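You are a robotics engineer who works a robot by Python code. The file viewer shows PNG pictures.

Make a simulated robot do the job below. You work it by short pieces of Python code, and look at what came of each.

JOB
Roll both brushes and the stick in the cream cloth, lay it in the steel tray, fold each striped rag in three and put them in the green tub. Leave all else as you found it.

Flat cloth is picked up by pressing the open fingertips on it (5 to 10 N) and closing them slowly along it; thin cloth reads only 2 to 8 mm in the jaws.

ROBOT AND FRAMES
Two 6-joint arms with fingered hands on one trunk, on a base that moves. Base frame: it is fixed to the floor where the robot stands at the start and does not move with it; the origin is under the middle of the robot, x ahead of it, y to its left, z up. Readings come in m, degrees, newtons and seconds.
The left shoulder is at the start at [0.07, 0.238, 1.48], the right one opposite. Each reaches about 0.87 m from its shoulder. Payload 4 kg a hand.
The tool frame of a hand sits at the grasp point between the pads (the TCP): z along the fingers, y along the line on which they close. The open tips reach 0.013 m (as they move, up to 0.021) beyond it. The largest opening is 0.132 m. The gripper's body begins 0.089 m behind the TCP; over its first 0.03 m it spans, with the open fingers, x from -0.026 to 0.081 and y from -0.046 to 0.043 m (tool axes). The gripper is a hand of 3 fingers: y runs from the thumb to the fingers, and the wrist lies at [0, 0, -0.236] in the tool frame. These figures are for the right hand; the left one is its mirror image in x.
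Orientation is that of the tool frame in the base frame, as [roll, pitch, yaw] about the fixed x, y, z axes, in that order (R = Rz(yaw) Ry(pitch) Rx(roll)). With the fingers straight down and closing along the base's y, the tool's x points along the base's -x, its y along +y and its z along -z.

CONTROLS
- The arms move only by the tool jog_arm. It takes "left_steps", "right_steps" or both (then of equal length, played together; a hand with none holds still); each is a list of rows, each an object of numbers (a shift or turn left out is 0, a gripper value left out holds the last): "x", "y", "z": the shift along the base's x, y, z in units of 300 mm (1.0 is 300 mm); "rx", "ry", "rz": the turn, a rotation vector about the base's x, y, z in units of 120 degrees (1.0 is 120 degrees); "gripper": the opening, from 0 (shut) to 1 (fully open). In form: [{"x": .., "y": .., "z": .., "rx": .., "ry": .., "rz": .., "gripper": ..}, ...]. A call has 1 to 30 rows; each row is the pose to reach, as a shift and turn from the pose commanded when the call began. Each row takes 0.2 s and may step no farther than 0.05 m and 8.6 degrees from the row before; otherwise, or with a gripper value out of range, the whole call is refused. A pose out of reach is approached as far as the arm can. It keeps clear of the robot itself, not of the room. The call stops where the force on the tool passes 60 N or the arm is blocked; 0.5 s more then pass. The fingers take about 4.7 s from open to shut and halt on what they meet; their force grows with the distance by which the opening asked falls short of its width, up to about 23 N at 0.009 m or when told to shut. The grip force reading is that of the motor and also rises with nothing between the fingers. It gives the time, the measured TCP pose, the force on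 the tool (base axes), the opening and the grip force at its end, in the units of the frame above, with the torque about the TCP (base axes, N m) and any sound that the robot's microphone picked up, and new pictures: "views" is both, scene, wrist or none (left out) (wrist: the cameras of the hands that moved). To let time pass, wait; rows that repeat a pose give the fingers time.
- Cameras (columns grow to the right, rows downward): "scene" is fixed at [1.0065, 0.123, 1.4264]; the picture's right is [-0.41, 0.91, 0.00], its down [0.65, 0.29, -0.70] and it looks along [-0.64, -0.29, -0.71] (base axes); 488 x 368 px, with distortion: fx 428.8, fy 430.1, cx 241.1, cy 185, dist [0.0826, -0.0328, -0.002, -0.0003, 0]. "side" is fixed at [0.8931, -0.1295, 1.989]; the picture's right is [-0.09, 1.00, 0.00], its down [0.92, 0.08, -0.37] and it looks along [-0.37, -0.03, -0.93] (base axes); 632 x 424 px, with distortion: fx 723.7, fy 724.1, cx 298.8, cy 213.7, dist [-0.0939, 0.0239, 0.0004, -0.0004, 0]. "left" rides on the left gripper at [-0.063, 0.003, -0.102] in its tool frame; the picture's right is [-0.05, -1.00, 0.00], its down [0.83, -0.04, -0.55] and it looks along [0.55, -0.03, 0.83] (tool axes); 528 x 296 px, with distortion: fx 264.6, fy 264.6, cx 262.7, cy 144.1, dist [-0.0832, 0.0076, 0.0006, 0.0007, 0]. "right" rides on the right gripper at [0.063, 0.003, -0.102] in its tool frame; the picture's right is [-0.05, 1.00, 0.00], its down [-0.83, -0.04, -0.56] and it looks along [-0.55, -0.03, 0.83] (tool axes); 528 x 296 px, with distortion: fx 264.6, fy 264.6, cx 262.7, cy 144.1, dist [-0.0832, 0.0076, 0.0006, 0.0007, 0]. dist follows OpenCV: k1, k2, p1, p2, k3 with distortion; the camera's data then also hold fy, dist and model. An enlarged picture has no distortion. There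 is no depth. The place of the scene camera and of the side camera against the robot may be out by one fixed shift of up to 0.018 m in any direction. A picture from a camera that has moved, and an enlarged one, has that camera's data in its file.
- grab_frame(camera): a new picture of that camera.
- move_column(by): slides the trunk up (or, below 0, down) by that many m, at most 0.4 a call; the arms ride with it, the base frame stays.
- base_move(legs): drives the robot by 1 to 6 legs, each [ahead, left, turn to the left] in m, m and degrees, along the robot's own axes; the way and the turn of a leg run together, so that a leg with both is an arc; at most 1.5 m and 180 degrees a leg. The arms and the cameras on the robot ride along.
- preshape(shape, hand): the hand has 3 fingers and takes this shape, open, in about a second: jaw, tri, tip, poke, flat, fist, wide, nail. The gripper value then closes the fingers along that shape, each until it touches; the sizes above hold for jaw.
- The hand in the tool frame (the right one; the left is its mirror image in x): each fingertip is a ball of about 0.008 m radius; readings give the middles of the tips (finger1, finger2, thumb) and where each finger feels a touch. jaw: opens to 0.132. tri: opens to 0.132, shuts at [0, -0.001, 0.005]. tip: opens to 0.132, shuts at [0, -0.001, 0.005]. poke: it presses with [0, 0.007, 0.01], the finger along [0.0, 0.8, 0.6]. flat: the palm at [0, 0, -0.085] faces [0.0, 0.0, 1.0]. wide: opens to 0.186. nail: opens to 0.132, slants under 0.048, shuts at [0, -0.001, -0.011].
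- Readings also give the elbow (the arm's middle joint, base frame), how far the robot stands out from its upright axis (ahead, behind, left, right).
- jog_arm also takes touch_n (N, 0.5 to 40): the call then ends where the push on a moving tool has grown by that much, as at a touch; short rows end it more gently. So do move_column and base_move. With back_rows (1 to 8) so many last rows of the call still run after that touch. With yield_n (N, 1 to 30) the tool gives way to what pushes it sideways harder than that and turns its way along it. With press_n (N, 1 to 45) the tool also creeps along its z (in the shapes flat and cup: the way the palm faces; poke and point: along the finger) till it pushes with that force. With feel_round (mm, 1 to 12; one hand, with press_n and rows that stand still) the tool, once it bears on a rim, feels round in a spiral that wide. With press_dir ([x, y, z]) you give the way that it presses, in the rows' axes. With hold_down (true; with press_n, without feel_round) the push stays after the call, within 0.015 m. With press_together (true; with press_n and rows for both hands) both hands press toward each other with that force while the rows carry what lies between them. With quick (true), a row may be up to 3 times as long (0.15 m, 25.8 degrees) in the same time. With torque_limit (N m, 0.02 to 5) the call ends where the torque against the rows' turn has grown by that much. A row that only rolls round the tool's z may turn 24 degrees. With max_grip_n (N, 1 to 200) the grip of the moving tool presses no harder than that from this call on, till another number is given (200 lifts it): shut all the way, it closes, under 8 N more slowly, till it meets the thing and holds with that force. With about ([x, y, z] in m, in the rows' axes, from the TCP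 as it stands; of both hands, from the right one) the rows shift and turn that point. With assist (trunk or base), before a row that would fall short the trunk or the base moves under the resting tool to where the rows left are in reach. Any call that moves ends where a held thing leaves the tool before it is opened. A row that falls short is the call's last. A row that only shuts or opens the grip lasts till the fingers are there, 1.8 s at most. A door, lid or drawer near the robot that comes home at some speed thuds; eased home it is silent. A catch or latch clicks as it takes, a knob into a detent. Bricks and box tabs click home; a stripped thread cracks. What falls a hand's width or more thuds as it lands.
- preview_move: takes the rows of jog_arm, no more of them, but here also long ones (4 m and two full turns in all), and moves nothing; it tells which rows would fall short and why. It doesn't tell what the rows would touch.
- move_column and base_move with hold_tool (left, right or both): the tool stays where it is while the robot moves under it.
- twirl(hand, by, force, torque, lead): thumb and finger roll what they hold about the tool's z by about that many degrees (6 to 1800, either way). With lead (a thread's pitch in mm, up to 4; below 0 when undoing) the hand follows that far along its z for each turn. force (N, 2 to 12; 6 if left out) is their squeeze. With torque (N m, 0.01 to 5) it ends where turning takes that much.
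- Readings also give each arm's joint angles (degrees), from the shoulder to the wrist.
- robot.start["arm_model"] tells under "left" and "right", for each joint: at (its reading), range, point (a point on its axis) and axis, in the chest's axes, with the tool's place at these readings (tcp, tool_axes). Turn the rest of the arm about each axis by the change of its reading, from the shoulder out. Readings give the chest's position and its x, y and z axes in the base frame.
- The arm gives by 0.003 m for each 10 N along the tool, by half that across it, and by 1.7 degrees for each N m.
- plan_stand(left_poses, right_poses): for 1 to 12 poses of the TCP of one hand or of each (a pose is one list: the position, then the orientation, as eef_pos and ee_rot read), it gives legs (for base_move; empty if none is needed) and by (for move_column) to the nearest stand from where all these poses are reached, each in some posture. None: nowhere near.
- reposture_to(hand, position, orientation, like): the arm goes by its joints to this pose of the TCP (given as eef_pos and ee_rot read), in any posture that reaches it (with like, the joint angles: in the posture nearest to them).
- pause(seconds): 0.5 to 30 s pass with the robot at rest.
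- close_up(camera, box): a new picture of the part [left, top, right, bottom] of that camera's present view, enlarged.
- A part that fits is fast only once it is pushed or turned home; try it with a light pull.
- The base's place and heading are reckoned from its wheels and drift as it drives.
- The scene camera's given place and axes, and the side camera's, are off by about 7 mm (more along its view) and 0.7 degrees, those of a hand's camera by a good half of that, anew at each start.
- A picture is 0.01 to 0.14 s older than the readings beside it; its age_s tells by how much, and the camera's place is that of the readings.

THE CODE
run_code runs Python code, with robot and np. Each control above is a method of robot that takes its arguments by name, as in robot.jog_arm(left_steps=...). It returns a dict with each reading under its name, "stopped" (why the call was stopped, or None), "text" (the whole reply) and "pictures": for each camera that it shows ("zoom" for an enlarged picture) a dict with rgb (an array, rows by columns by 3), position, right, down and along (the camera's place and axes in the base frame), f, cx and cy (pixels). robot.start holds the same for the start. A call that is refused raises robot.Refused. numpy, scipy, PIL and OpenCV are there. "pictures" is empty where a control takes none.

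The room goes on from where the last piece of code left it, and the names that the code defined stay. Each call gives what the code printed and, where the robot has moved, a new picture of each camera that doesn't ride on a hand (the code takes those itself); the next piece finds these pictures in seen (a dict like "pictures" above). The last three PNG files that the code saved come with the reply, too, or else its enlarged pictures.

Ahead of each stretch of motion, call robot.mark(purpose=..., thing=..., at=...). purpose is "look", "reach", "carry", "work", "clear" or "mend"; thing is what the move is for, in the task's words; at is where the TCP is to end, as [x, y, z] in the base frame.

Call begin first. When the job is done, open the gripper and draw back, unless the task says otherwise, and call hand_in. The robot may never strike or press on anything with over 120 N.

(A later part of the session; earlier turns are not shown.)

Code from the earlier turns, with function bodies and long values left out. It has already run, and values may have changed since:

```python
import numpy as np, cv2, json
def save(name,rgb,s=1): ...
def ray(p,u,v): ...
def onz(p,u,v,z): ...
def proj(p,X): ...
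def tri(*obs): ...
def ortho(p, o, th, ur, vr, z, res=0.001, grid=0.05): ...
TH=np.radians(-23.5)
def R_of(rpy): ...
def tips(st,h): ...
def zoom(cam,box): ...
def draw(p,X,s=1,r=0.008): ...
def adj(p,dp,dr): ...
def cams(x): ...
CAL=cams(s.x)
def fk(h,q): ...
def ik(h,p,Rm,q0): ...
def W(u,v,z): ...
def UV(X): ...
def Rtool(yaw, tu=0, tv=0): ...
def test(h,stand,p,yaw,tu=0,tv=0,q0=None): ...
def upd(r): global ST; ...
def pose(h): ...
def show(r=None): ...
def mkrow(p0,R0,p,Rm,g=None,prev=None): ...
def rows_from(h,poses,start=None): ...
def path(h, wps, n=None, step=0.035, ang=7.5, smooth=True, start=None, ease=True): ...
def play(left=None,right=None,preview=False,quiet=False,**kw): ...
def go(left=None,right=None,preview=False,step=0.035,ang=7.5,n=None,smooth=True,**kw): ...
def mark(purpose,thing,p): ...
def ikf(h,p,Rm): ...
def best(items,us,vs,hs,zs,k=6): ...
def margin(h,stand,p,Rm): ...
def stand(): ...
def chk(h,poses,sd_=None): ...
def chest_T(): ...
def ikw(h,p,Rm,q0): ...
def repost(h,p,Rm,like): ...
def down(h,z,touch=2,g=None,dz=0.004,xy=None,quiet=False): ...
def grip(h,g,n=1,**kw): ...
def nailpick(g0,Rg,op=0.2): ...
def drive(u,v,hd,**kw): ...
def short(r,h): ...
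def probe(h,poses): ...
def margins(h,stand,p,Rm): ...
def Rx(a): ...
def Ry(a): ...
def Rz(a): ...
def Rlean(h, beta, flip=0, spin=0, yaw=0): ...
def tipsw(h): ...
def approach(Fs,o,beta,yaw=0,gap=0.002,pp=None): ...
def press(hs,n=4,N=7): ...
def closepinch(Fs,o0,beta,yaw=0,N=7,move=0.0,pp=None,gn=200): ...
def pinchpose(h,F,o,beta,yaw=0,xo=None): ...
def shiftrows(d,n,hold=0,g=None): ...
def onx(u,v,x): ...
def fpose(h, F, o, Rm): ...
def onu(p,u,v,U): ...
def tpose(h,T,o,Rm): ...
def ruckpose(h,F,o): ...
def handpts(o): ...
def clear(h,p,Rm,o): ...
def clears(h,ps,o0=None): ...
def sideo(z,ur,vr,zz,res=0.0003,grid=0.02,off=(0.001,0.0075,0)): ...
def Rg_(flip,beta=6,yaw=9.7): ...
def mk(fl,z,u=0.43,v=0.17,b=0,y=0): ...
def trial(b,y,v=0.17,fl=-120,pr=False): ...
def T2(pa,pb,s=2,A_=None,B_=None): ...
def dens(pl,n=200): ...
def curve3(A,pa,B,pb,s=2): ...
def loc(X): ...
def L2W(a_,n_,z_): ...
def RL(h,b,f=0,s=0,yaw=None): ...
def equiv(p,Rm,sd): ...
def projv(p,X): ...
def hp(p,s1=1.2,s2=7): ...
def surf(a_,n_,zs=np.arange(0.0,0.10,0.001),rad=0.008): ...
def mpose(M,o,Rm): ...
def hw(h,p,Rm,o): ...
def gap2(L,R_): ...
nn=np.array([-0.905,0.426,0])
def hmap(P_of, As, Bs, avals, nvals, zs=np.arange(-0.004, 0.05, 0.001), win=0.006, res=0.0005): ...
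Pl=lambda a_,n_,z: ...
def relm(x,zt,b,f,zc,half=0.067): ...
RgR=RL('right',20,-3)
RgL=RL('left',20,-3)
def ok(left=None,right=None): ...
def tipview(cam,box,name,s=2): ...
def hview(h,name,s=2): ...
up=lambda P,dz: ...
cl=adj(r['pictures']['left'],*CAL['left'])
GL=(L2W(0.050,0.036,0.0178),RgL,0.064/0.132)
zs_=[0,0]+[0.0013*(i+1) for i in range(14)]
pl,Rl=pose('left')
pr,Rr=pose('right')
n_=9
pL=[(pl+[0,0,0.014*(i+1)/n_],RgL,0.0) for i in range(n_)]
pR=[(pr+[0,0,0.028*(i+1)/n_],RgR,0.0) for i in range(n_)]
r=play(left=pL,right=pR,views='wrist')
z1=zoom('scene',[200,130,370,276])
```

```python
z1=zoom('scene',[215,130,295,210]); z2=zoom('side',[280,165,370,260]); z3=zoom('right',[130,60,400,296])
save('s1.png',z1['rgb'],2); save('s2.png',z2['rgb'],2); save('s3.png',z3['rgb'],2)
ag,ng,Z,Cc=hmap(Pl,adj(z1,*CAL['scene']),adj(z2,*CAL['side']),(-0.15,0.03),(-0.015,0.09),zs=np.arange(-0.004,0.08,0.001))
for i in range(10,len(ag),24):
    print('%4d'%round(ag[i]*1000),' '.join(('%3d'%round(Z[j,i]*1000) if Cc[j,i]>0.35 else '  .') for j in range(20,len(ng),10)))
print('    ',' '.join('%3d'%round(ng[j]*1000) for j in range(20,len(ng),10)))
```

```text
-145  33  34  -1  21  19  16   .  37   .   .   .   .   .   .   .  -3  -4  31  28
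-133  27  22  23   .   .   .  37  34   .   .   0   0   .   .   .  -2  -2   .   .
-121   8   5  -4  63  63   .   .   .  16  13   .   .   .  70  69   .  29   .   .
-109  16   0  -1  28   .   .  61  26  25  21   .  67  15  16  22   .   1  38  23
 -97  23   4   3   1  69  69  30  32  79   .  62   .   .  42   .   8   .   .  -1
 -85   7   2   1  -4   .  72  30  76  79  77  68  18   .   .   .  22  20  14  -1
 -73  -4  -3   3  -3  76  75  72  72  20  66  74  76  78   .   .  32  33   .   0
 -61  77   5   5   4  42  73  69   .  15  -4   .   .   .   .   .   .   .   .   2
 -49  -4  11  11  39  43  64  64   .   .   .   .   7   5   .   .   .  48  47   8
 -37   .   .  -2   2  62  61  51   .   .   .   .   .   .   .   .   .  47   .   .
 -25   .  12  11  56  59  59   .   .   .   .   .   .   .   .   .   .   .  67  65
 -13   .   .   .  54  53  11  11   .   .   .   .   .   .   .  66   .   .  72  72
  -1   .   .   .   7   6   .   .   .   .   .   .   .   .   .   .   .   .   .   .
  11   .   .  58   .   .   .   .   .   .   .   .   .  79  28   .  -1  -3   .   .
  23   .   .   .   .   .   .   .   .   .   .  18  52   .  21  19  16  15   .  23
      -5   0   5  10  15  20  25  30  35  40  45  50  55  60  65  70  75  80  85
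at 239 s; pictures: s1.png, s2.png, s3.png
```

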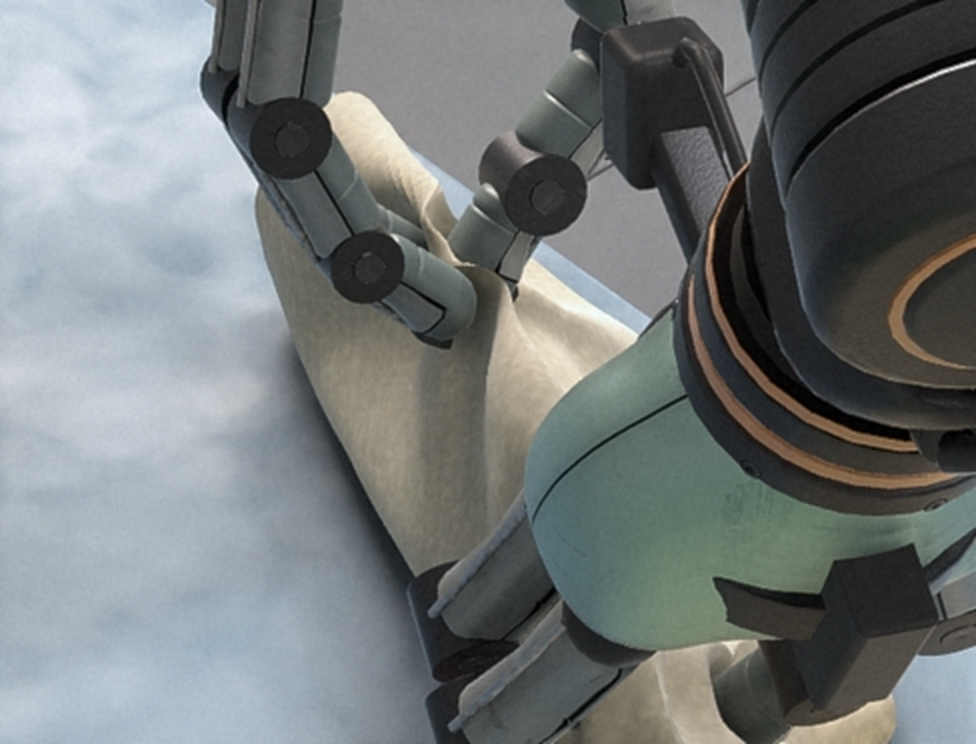

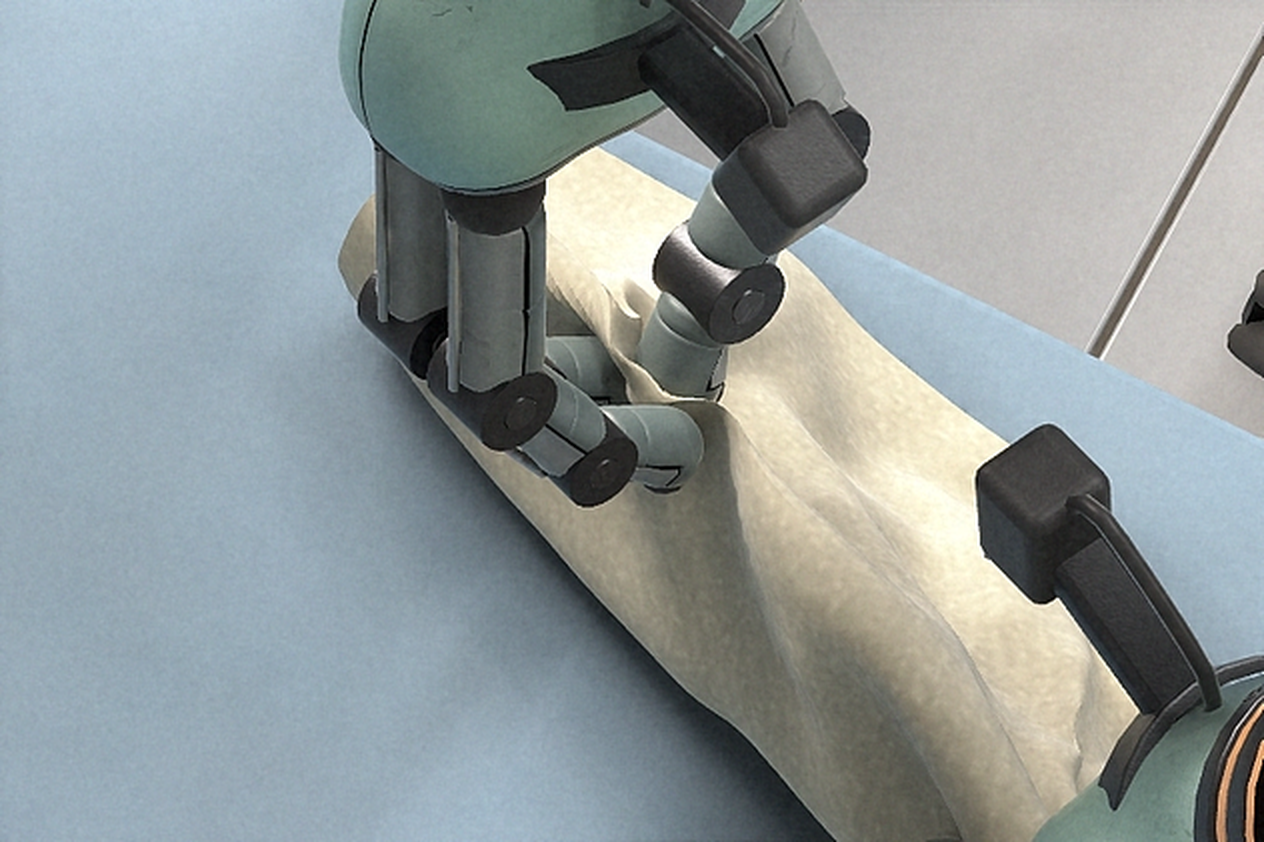

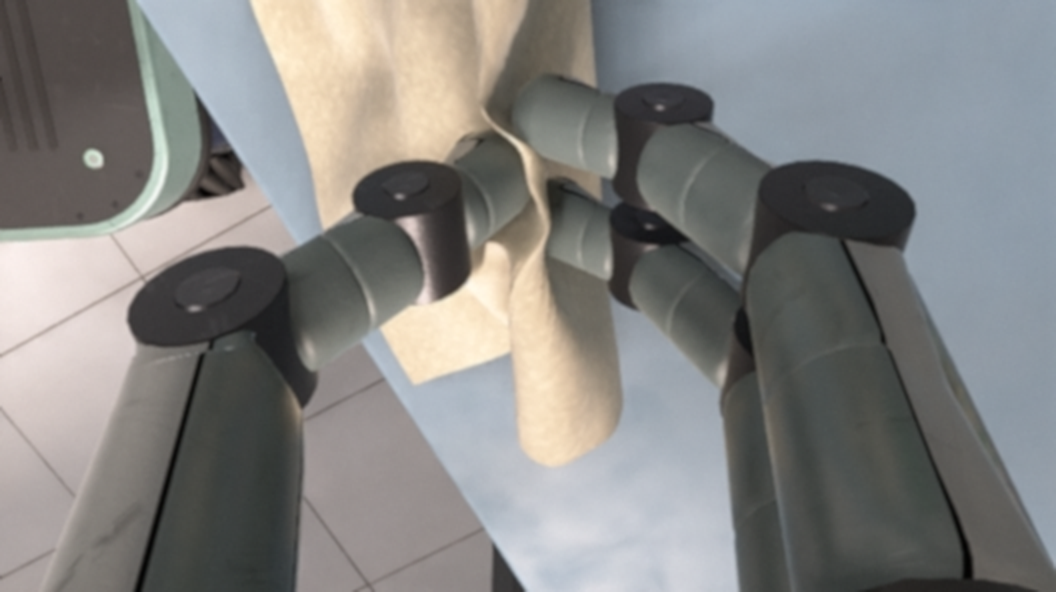

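```python
pl,Rl=pose('left'); pr,Rr=pose('right')
mark('mend','cream cloth roll',L2W(-0.068,0.034,0.018))
n_=8
pL=[(pl+[0,0,-0.026*(i+1)/n_],RgL,0.0) for i in range(n_)]; pR=[(pr+(np.array([0,0,-0.027])+nn*0.012)*(i+1)/n_,RgR,0.0) for i in range(n_)]
r=play(left=pL,right=pR,quiet=True); print(r['stopped'])
pr,Rr=pose('right'); tg=L2W(-0.068,0.036,0.042)
pR=[(pr+(tg-pr)*min(1,(i+1)/10),RgR,0.068/0.132) for i in range(11)]
r=play(right=pR,views='wrist')
print(loc(tipsw('left')),loc(tipsw('right')))
save('s3.png',r['pictures']['right']['rgb'],2); cr=r['pictures']['right']; hview('left','s2.png')
z1=zoom('scene',[200,130,370,276]); save('s1.png',z1['rgb'],2)
```

```text
None
left uvz [0.4818 0.1821 0.8067] z [-0.1  -0.33 -0.94] y [ 0.9  -0.42  0.05] open 0.0205 gf 10.1 F [1.7 0.2 4.7] q [35.5, -10.2, 0.0, 61.2, 11.3, -92.1, 6.2]
right uvz [0.4281 0.0763 0.8222] z [ 0.19  0.29 -0.94] y [ 0.9  -0.43  0.05] open 0.0676 gf 0.1 F [-0.2 -0.4  0.7] q [35.4, -12.7, 0.0, 63.6, 9.2, -94.1, 7.3]
t 244.7 stopped None chest [-0.093  0.378  1.261] base [0.0628, 0.3853, -48.7]
  | left_touch: [-, -, [0.0034, -0.0221, 0.0139]]
  | right joints allow a turn about the tool's z of: [160.0, -180.0]
[[0.0371 0.0174 0.0258]
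 [0.0599 0.0138 0.0184]
 [0.0483 0.0531 0.0216]] [[-0.0549 -0.0057  0.0442]
 [-0.0776 -0.0066  0.036 ]
 [-0.0678  0.0784  0.0357]]
at 245 s; pictures: scene, side, s3.png, s2.png, s1.png
```

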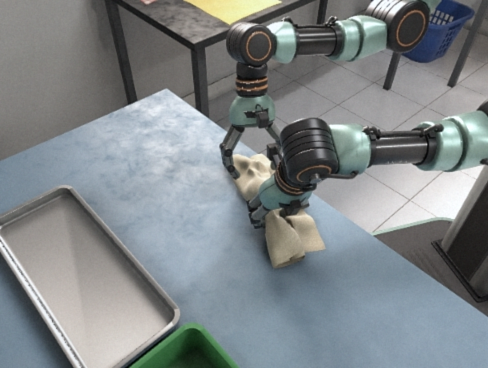

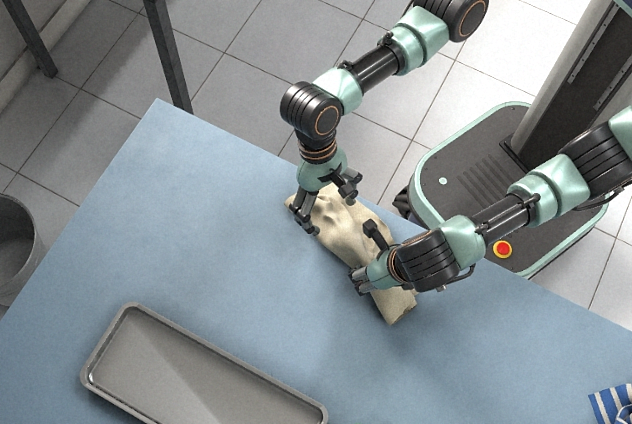

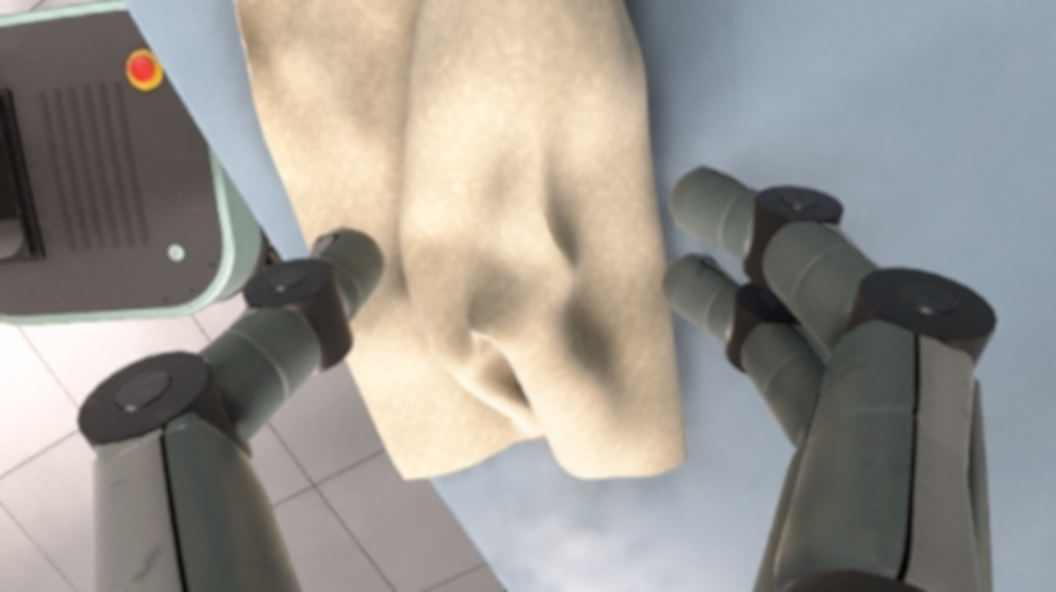

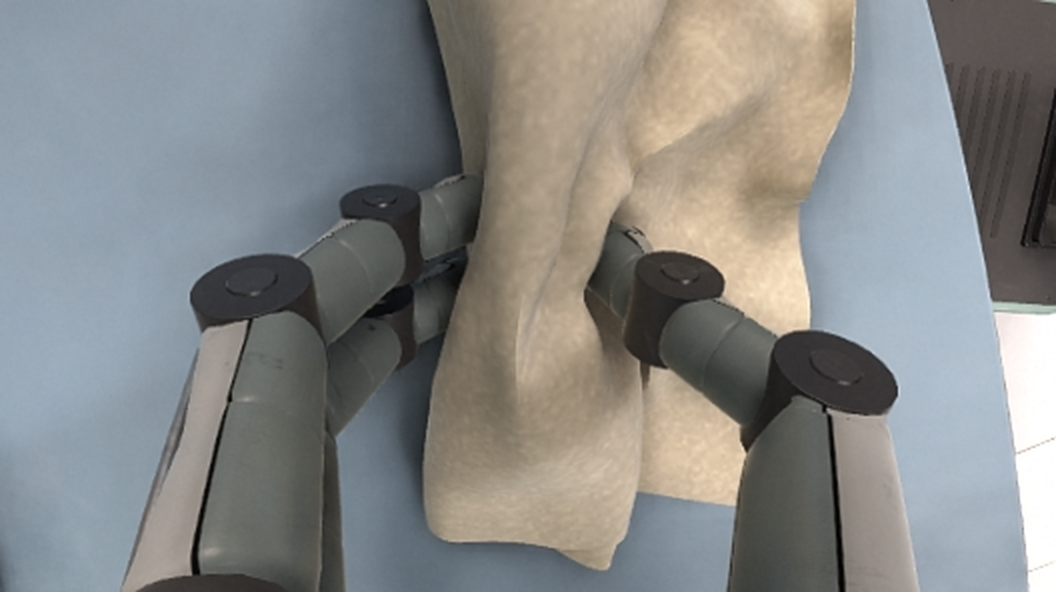

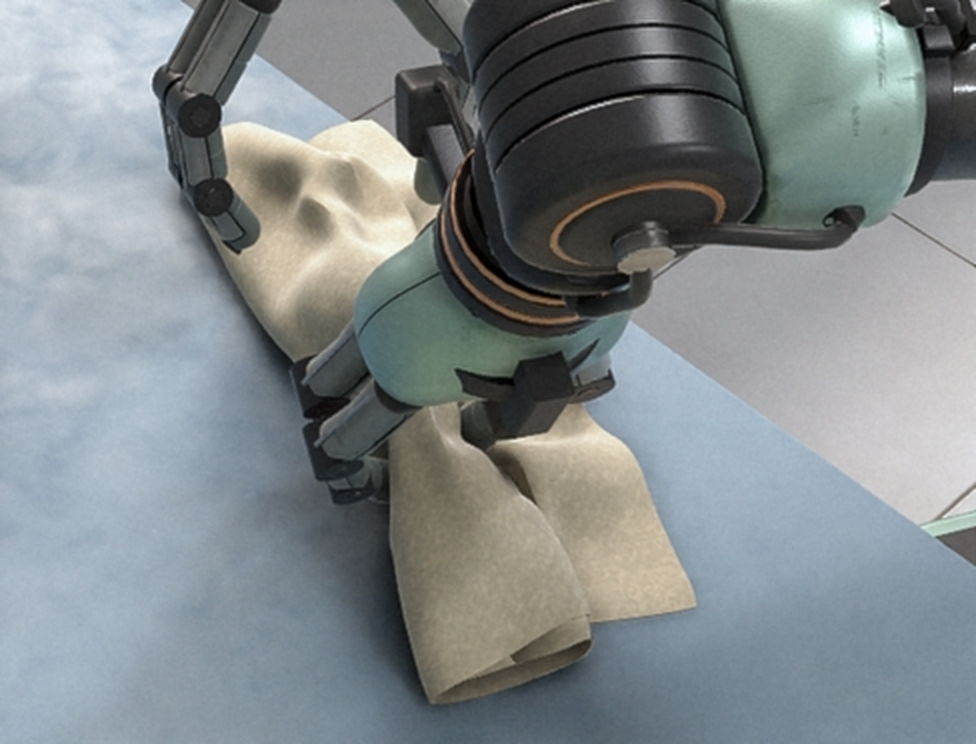

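```python
for x,y,z in [(655,200,0.79),(662,280,0.79),(645,70,0.79),(402,220,0.795),(405,100,0.795),(300,250,0.781)]: print(loc(UV(onz(cr,x/2,y/2,z))))
z1=zoom('scene',[215,140,295,210]); z2=zoom('side',[280,175,380,270])
save('s1.png',z1['rgb'],2); save('s2.png',z2['rgb'],2)
ag,ng,Z,Cc=hmap(Pl,adj(z1,*CAL['scene']),adj(z2,*CAL['side']),(-0.15,0.02),(-0.025,0.09),zs=np.arange(-0.004,0.06,0.001))
for i in range(10,len(ag),24):
    print('%4d'%round(ag[i]*1000),' '.join(('%3d'%round(Z[j,i]*1000) if Cc[j,i]>0.35 else '  .') for j in range(20,len(ng),10)))
print('    ',' '.join('%3d'%round(ng[j]*1000) for j in range(20,len(ng),10)))
```

```text
[[-0.0575 -0.0017  0.01  ]]
[[-0.0809 -0.004   0.01  ]]
[[-0.0222  0.001   0.01  ]]
[[-0.059  0.069  0.015]]
[[-0.0277  0.0653  0.015 ]]
[[-0.0675  0.1038  0.001 ]]
-145  15  -4  37  37   .   .  37  35  35   .   .   .   .   1   .   .   .   .   .   .   .
-133  -4   .  39  57  53  54   .   .   .  29  26   .   .   .   7   6   6   .   .   6   5
-121   .   .   .   .   .   .   .  58  31  31  31  31  -3  29  29  30   .   .  10  11  -4
-109   4   2   .   .   .   .   .   .   .   .  36  -4   .  27  27   .  44   .   3   1  36
 -97  11   .   .   .   .   1  25  42  42  42  41  21   .  16  28  42  42  14  10   5   .
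 -85   1  -4   .  38   .   .  34  35  42  42  39  30  29  27  26  52  50   3   1   .   .
 -73  -2  -4  50  42   .   .  25  29  39  37  34  32  27  25  25  25  29  29   .   .  27
 -61  -1  -3  -3  44   .   .   .  47  41  36  33  31  29  28  29  34  33   .   .   .   .
 -49   2   0  -1  -2   .   .   .   .  44  41  40   .  53  51  47   .   .   .   .  59  57
 -37  13   1   2   1  30   .   .   .  10   9  59   .   .  59   .   .   .   .   .   .   .
 -25  -3  -4  -4  32  31  35   .  47   .   .   .   .   .   .   .   .   0  26   .   .  29
 -13  59   .  -2  -1   1   .   .   .   .   .   .   .   .  59  54   .   .  -2   .  59   .
  -1   .   .   .   .   .   .   .   .   .   .   .   .  51  54  50  47   .   .   .   .   .
  11  20   .   .   .   .   .   .   .   .   .   .   .   .   .  52  55   .   .   .   .   .
     -15 -10  -5   0   5  10  15  20  25  30  35  40  45  50  55  60  65  70  75  80  85
at 245 s; pictures: s1.png, s2.png
```

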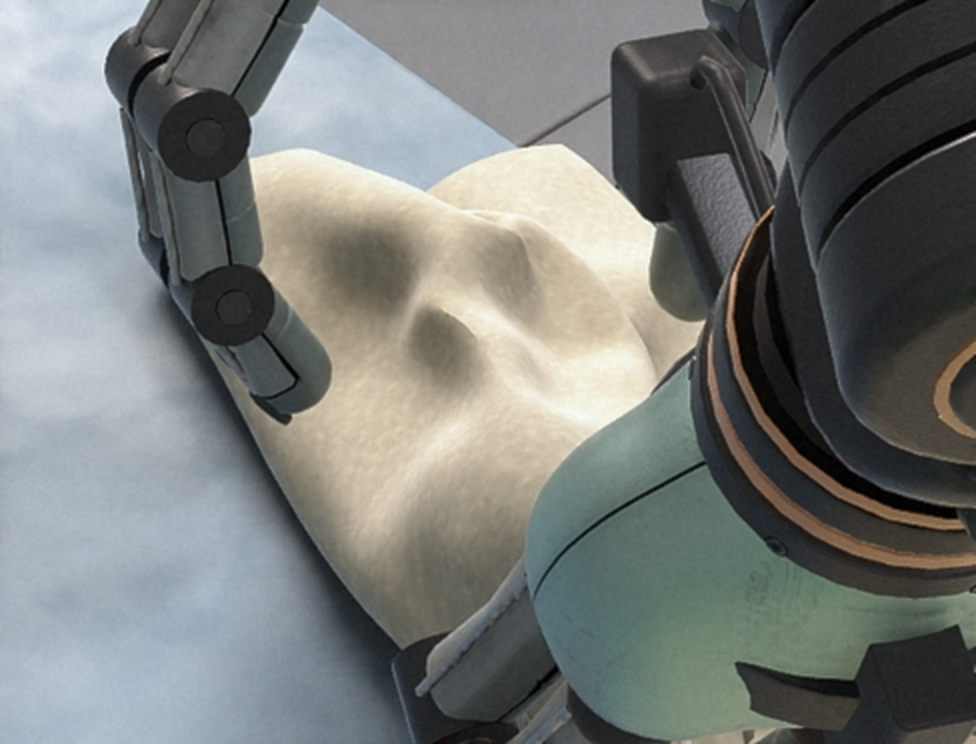

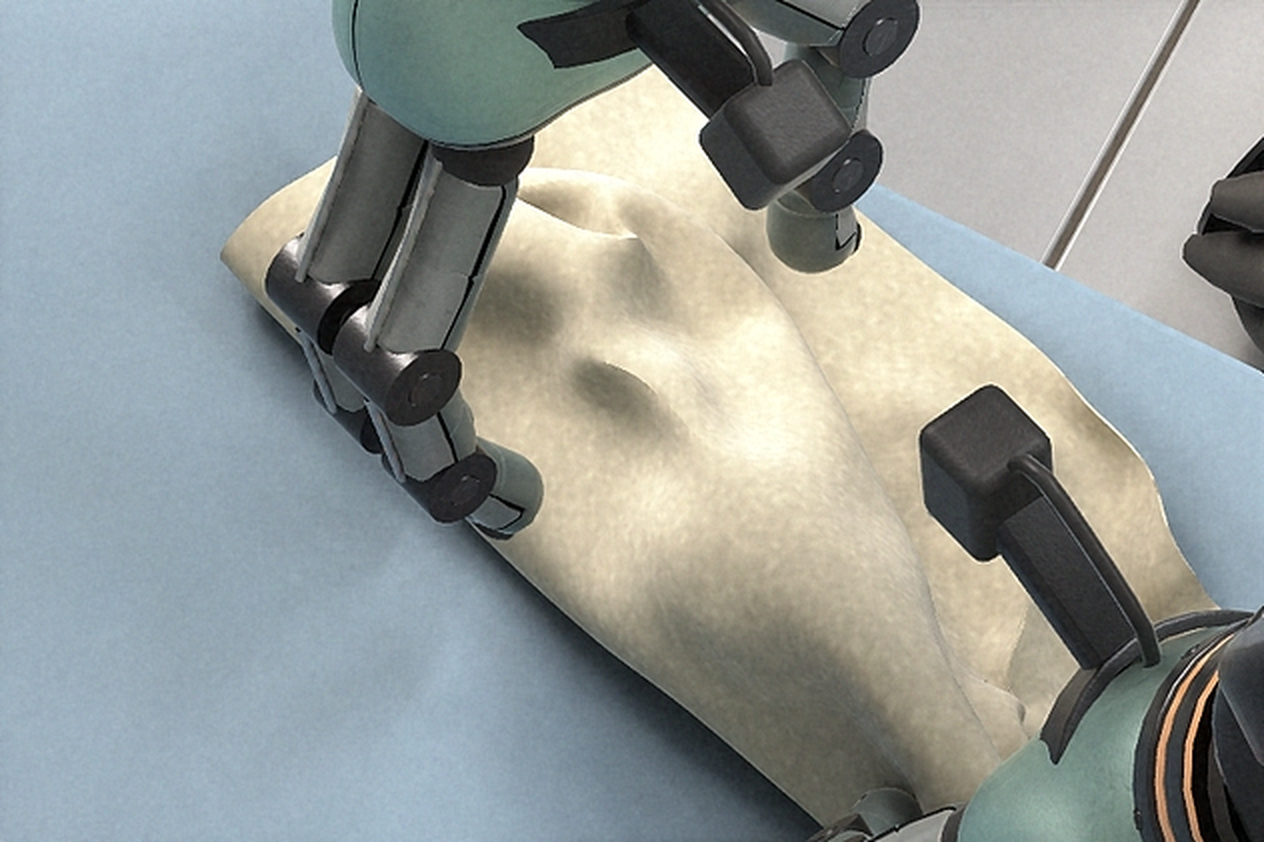

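```python
GR=(L2W(-0.066,0.033,0.0172),RgR,0.075/0.132)
pR=path('right',[(L2W(-0.067,0.033,0.034),RgR,0.075/0.132),GR],n=6)
print(chk('right',pR),gap2((*pose('left'),0.15),GR))
r=play(right=pR,touch_n=4,quiet=True); print(r['stopped'])
pr,Rr=pose('right')
pR=[(pr-nn*0.003*min(1,(i+1)/4)+[0,0,0.0004],RgR,0.0) for i in range(9)]
r=play(right=pR,max_grip_n=8,views='wrist')
print(loc(tipsw('right')))
save('s2.png',r['pictures']['right']['rgb'],2)
pr,Rr=pose('right')
pR=[(pr+[0,0,0.0012*(i+1)],RgR,0.0) for i in range(10)]
r=play(right=pR,max_grip_n=10,views='wrist')
print(loc(tipsw('right')))
save('s3.png',r['pictures']['right']['rgb'],2)
z1=zoom('scene',[200,130,370,276]); save('s1.png',z1['rgb'],2)
```

```text
(0.014, 'abd', 0) 0.014408839211274078
None
left uvz [0.4818 0.1825 0.8067] z [-0.1  -0.33 -0.94] y [ 0.91 -0.42  0.05] open 0.0205 gf 10.4 F [1.5 0.5 4.9] q [35.5, -10.2, 0.0, 61.1, 11.2, -92.1, 6.3]
right uvz [0.4352 0.0764 0.7981] z [ 0.19  0.29 -0.94] y [ 0.9  -0.42  0.05] open 0.0375 gf 4.5 F [-0.2 -0.3  2.1] q [36.9, -12.2, 0.0, 56.7, 9.8, -88.7, 6.4]
t 248.5 stopped None chest [-0.093  0.378  1.261] base [0.0628, 0.3853, -48.7]
  | left_touch: [-, -, [0.003, -0.0218, 0.0124]]
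  | right_touch: [[0.0087, 0.0195, 0.01], -, -]
  | right joints allow a turn about the tool's z of: [160.0, -170.0]
[[-0.0526  0.0067  0.0186]
 [-0.0753  0.0003  0.0103]
 [-0.0645  0.0588  0.0124]]
left uvz [0.482  0.1822 0.8065] z [-0.1  -0.33 -0.94] y [ 0.91 -0.42  0.05] open 0.0205 gf 9.6 F [2.4 0.1 4.4] q [35.5, -10.2, 0.0, 61.2, 11.2, -92.0, 6.3]
right uvz [0.4348 0.0763 0.8093] z [ 0.2   0.28 -0.94] y [ 0.9  -0.43  0.06] open 0.0251 gf 9.7 F [-1.  -0.1  0.6] q [36.2, -12.6, 0.0, 59.8, 9.2, -90.6, 7.2]
t 251.2 stopped None chest [-0.093  0.378  1.261] base [0.0628, 0.3853, -48.7]
  | left_touch: [-, -, [0.0036, -0.0217, 0.013]]
  | right_touch: [-, [-0.0166, 0.0198, 0.0141], -]
  | right joints allow a turn about the tool's z of: [160.0, -180.0]
[[-0.0533  0.0131  0.0304]
 [-0.0754  0.0092  0.0219]
 [-0.0646  0.0491  0.0261]]
at 251 s; pictures: scene, side, s2.png, s3.png, s1.png
```

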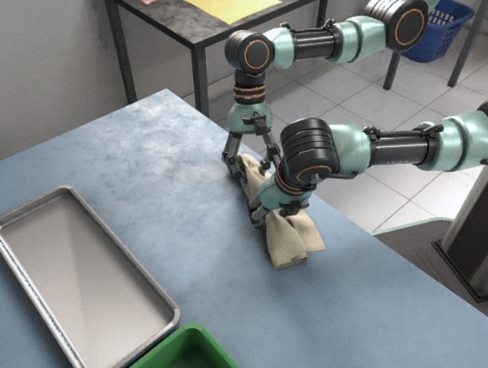

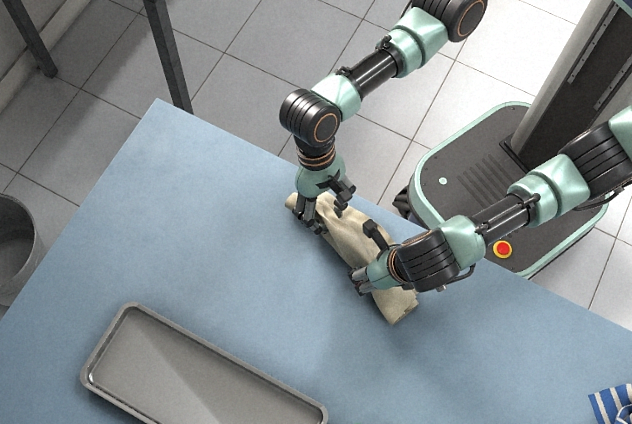

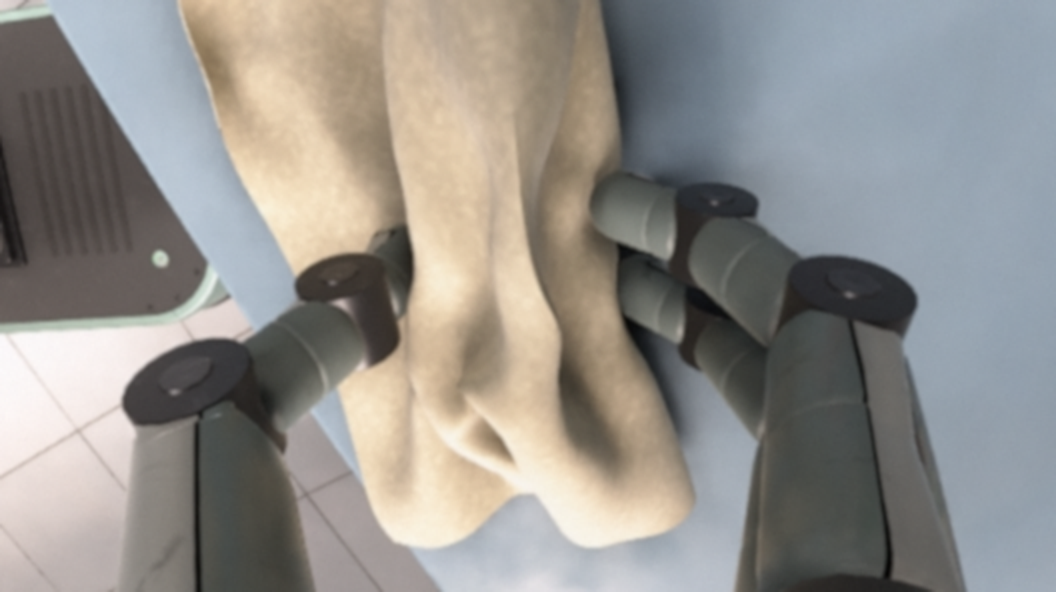

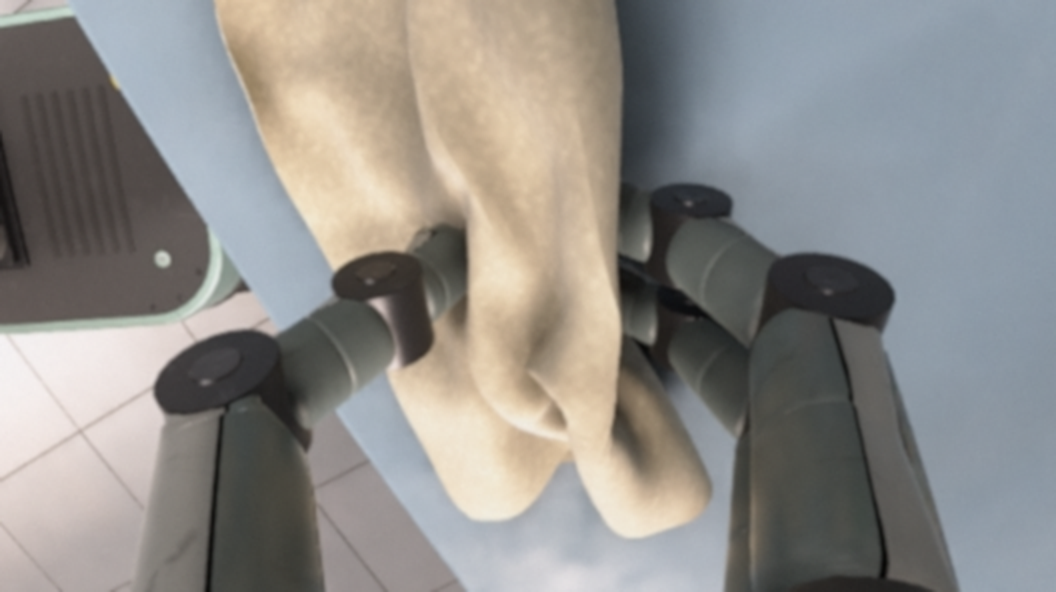

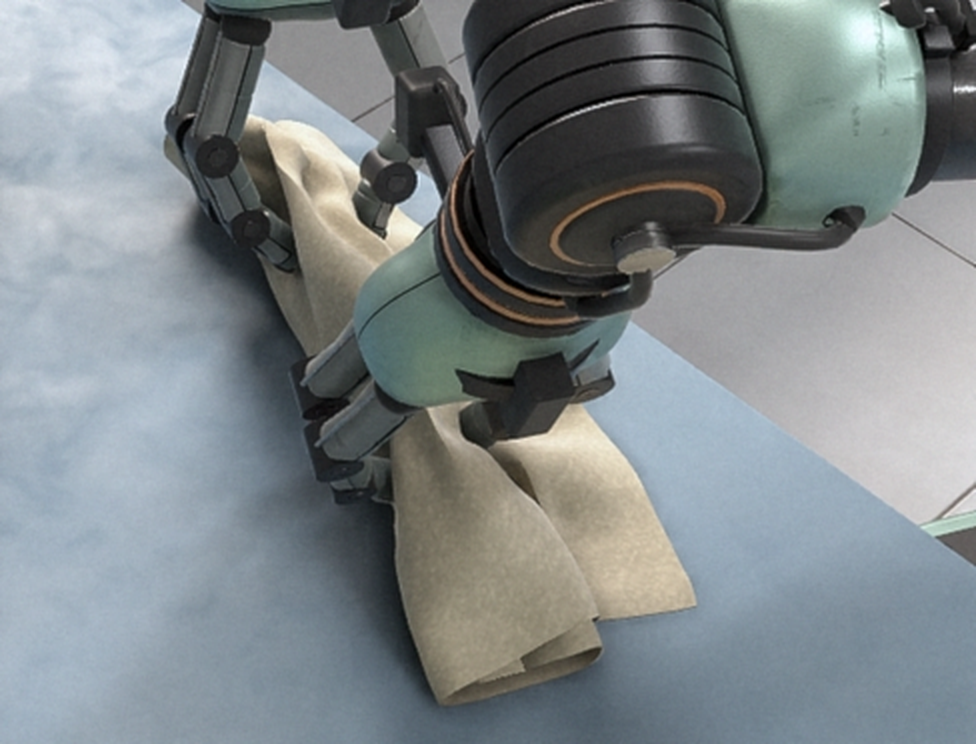

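```python
pl,Rl=pose('left'); pr,Rr=pose('right')
mark('carry','cream cloth roll',[0.80,-0.03,0.80])
zs_=[0.002,0.004,0.007,0.011,0.016,0.022,0.028,0.034]
pL=[(pl+[0,0,z],RgL,0.0) for z in zs_]; pR=[(pr+[0,0,z*0.93],RgR,0.0) for z in zs_]
r=play(left=pL,right=pR,views='wrist')
save('s2.png',r['pictures']['left']['rgb'],2); save('s3.png',r['pictures']['right']['rgb'],2)
z1=zoom('scene',[190,120,370,276]); save('s1.png',z1['rgb'],2)
```

```text
left uvz [0.4822 0.1824 0.8387] z [-0.1  -0.33 -0.94] y [ 0.9  -0.43  0.06] open 0.0201 gf 10.0 F [1.5 0.1 0.6] q [35.7, -10.6, 0.0, 66.6, 11.0, -97.2, 7.2]
right uvz [0.4356 0.0763 0.8414] z [ 0.18  0.29 -0.94] y [ 0.91 -0.42  0.05] open 0.0229 gf 4.5 F [-0.8 -0.4  0.5] q [37.5, -13.2, 0.0, 63.5, 8.6, -96.2, 8.2]
t 253.5 stopped None chest [-0.092  0.378  1.261] base [0.0628, 0.3853, -48.7]
  | left_touch: [-, -, [0.0003, -0.0121, 0.0032]]
  | right_touch: [-, [-0.0156, 0.0188, 0.0127], -]
  | left joints allow a turn about the tool's z of: [180.0, -160.0]
  | right joints allow a turn about the tool's z of: [160.0, -180.0]
at 254 s; pictures: scene, side, s2.png, s3.png, s1.png
```

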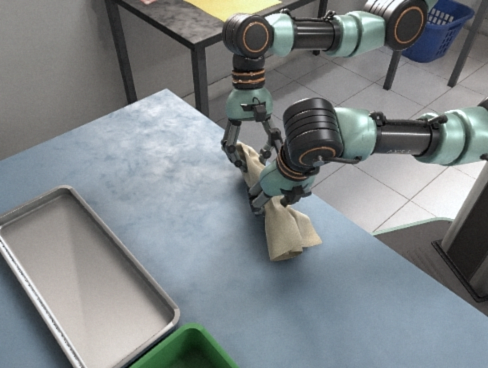

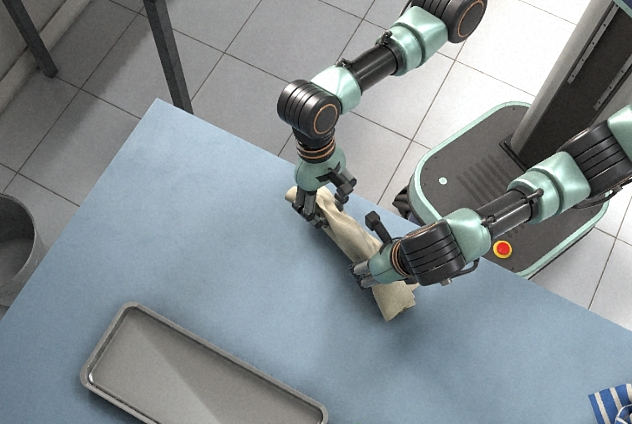

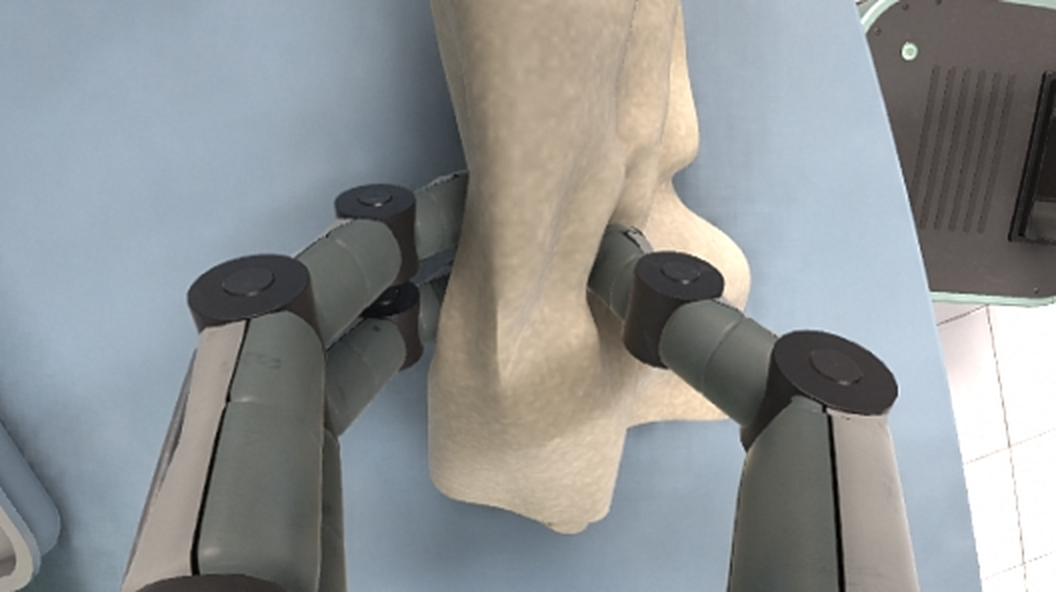

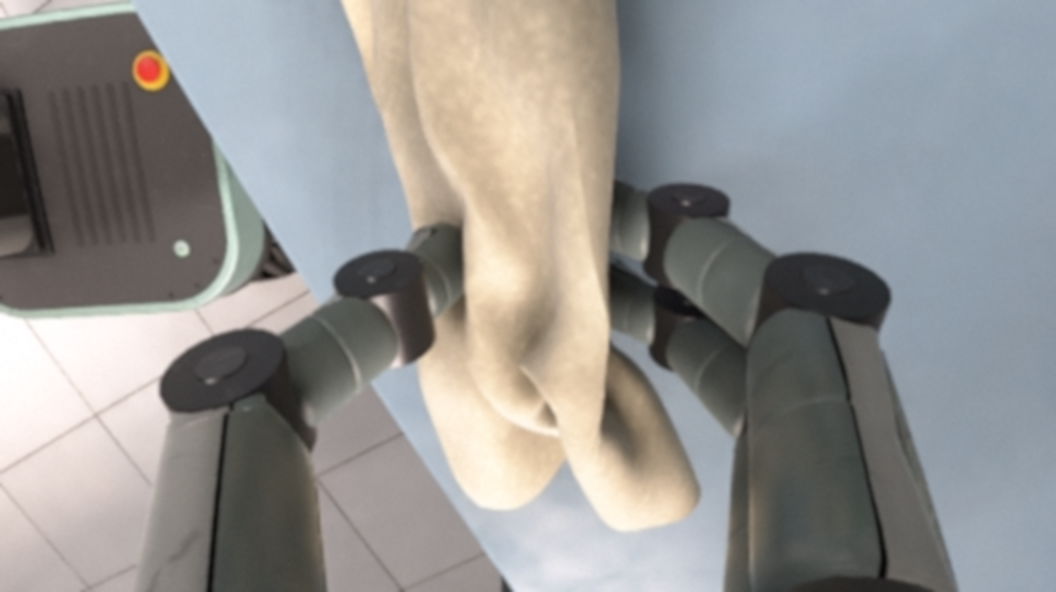

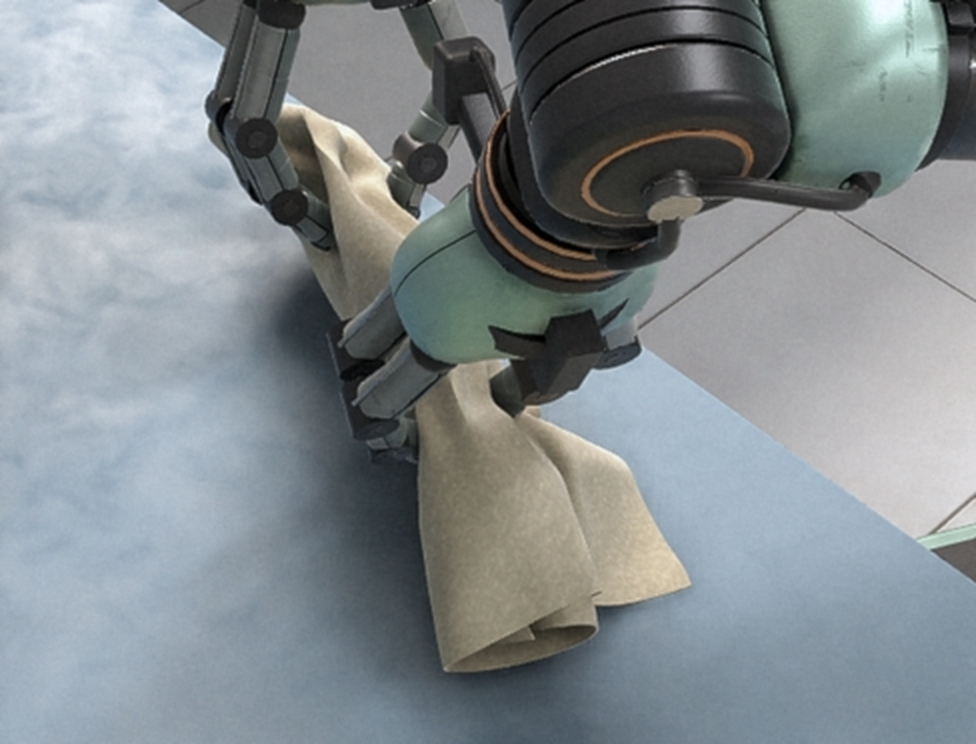

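```python
pl,Rl=pose('left'); pr,Rr=pose('right')
d=np.array([0,0,0.062])-nn*0.035
pL=path('left',[(pl+d,RgL,0.0)],n=8); pR=path('right',[(pr+d,RgR,0.0)],n=8)
print(chk('left',pL),chk('right',pR))
if ok(pL,pR):
    r=play(left=pL,right=pR,views='wrist')
    save('s2.png',r['pictures']['left']['rgb'],2); save('s3.png',r['pictures']['right']['rgb'],2)
    z1=zoom('scene',[170,90,370,276]); save('s1.png',z1['rgb'],2)
```

```text
(0.026, 'abd', 0) (0.015, 'abd', 0)
left uvz [0.5134 0.1677 0.9002] z [-0.1  -0.33 -0.94] y [ 0.9  -0.43  0.05] open 0.0201 gf 10.1 F [1.7 0.1 0.8] q [45.7, -10.1, 0.0, 60.8, 12.6, -101.0, 9.5]
right uvz [0.4674 0.0613 0.9029] z [ 0.19  0.29 -0.94] y [ 0.9  -0.42  0.05] open 0.0223 gf 7.2 F [-1.2  0.2  0.6] q [47.7, -12.3, 0.0, 57.2, 11.3, -99.4, 10.3]
t 255.8 stopped None chest [-0.092  0.377  1.261] base [0.0628, 0.3853, -48.7]
  | left_touch: [-, -, [0.0013, -0.0122, 0.003]]
  | right_touch: [-, [-0.0154, 0.0176, 0.0136], -]
  | left joints allow a turn about the tool's z of: [180.0, -160.0]
  | right joints allow a turn about the tool's z of: [160.0, -180.0]
at 256 s; pictures: scene, side, s2.png, s3.png, s1.png
```

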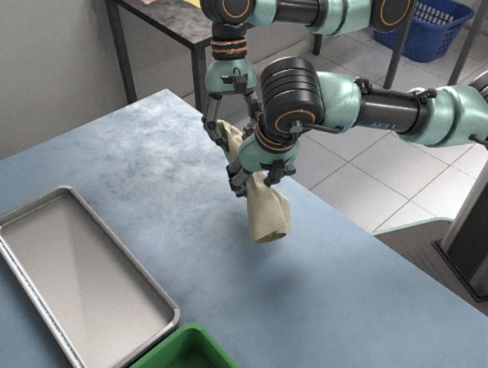

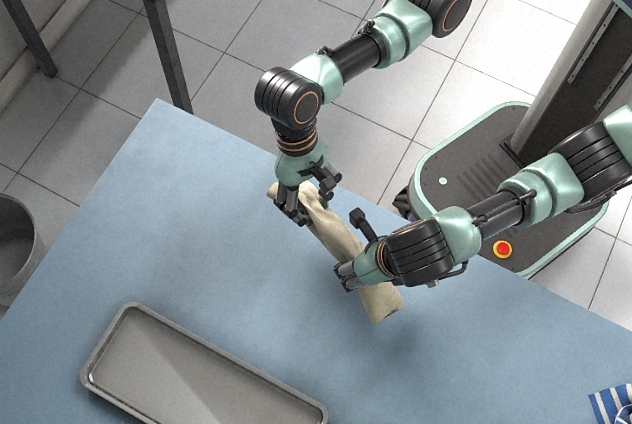

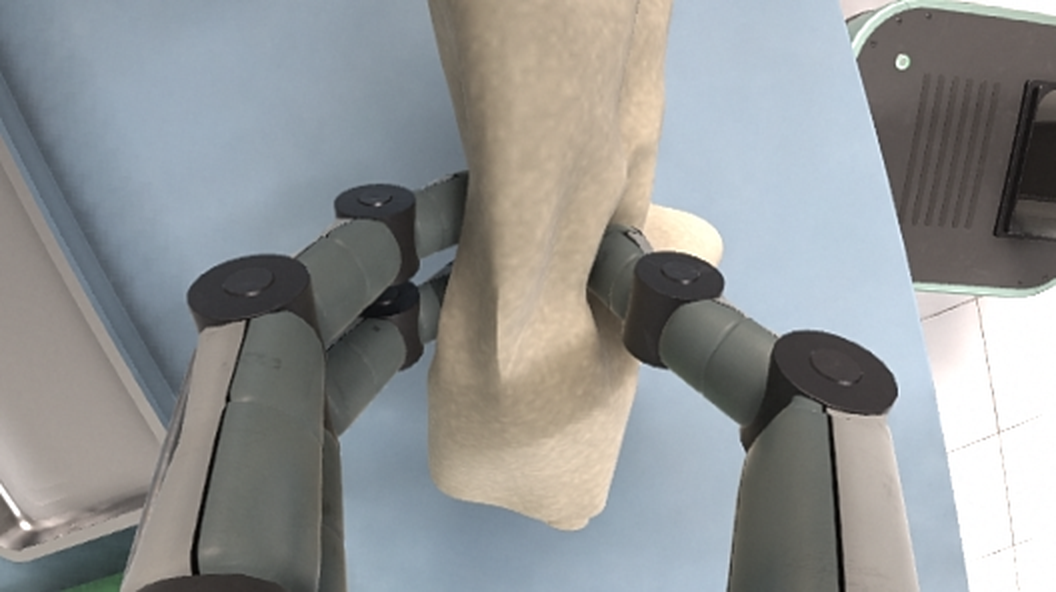

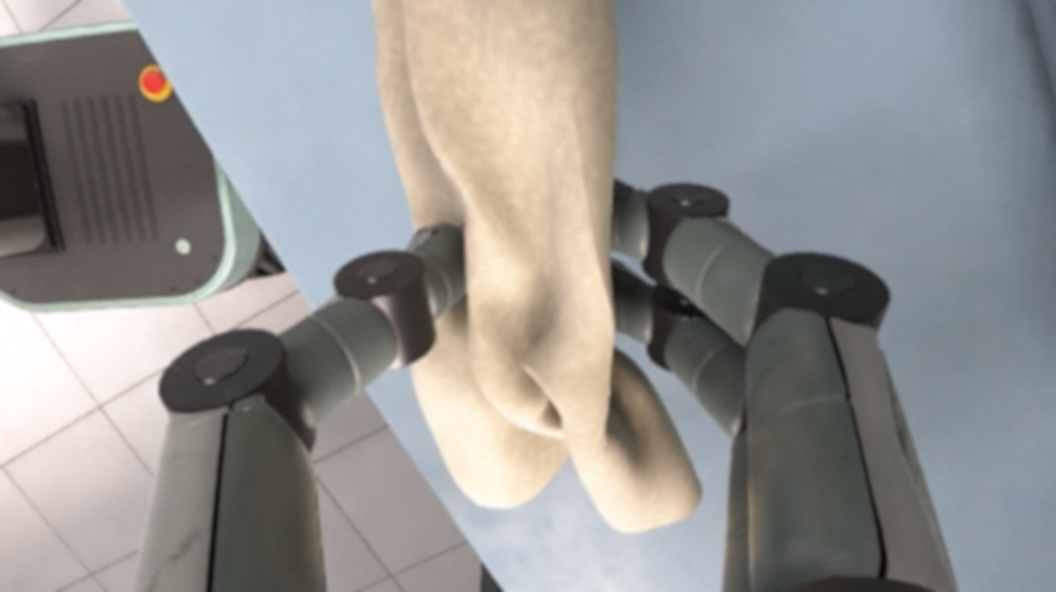

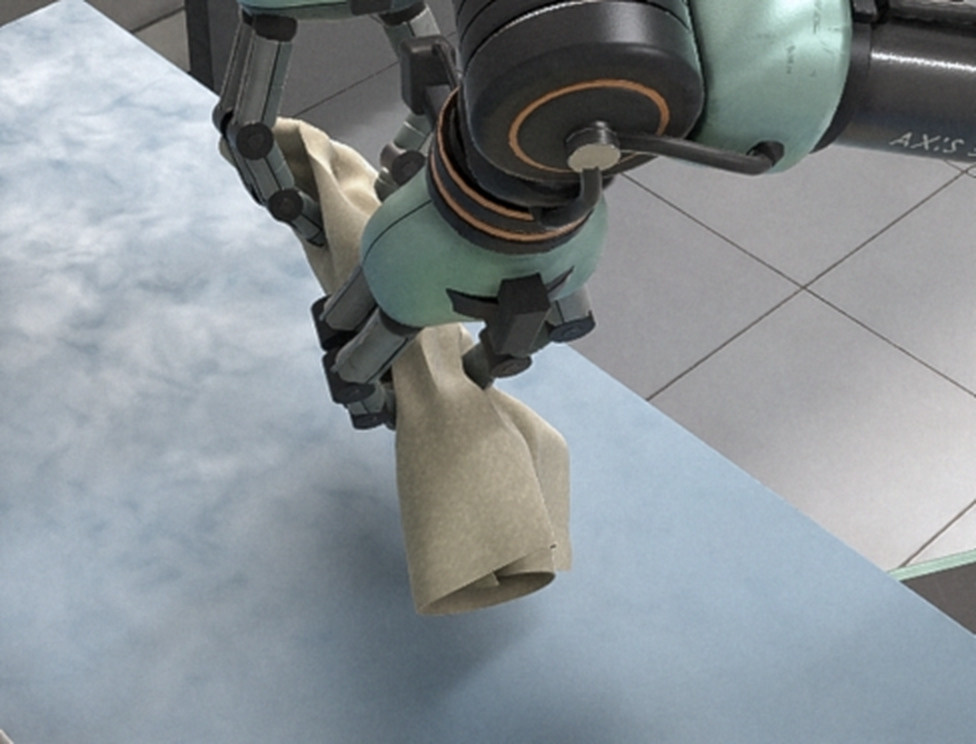

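```python
f1=adj(robot.grab_frame(camera='scene')['pictures']['scene'],*CAL['scene']); f2=adj(robot.grab_frame(camera='side')['pictures']['side'],*CAL['side'])
o1=ortho(f1,[0,0],TH,(0.66,0.96),(-0.22,0.32),0.80,0.0006,0.05); o2=ortho(f2,[0,0],TH,(0.66,0.96),(-0.22,0.32),0.80,0.0006,0.05)
save('s1.png',np.vstack([o1,o2]),1)
z1=zoom('scene',[0,170,260,368]); save('s2.png',z1['rgb'],2)
```

```text
at 256 s; pictures: s1.png, s2.png
```

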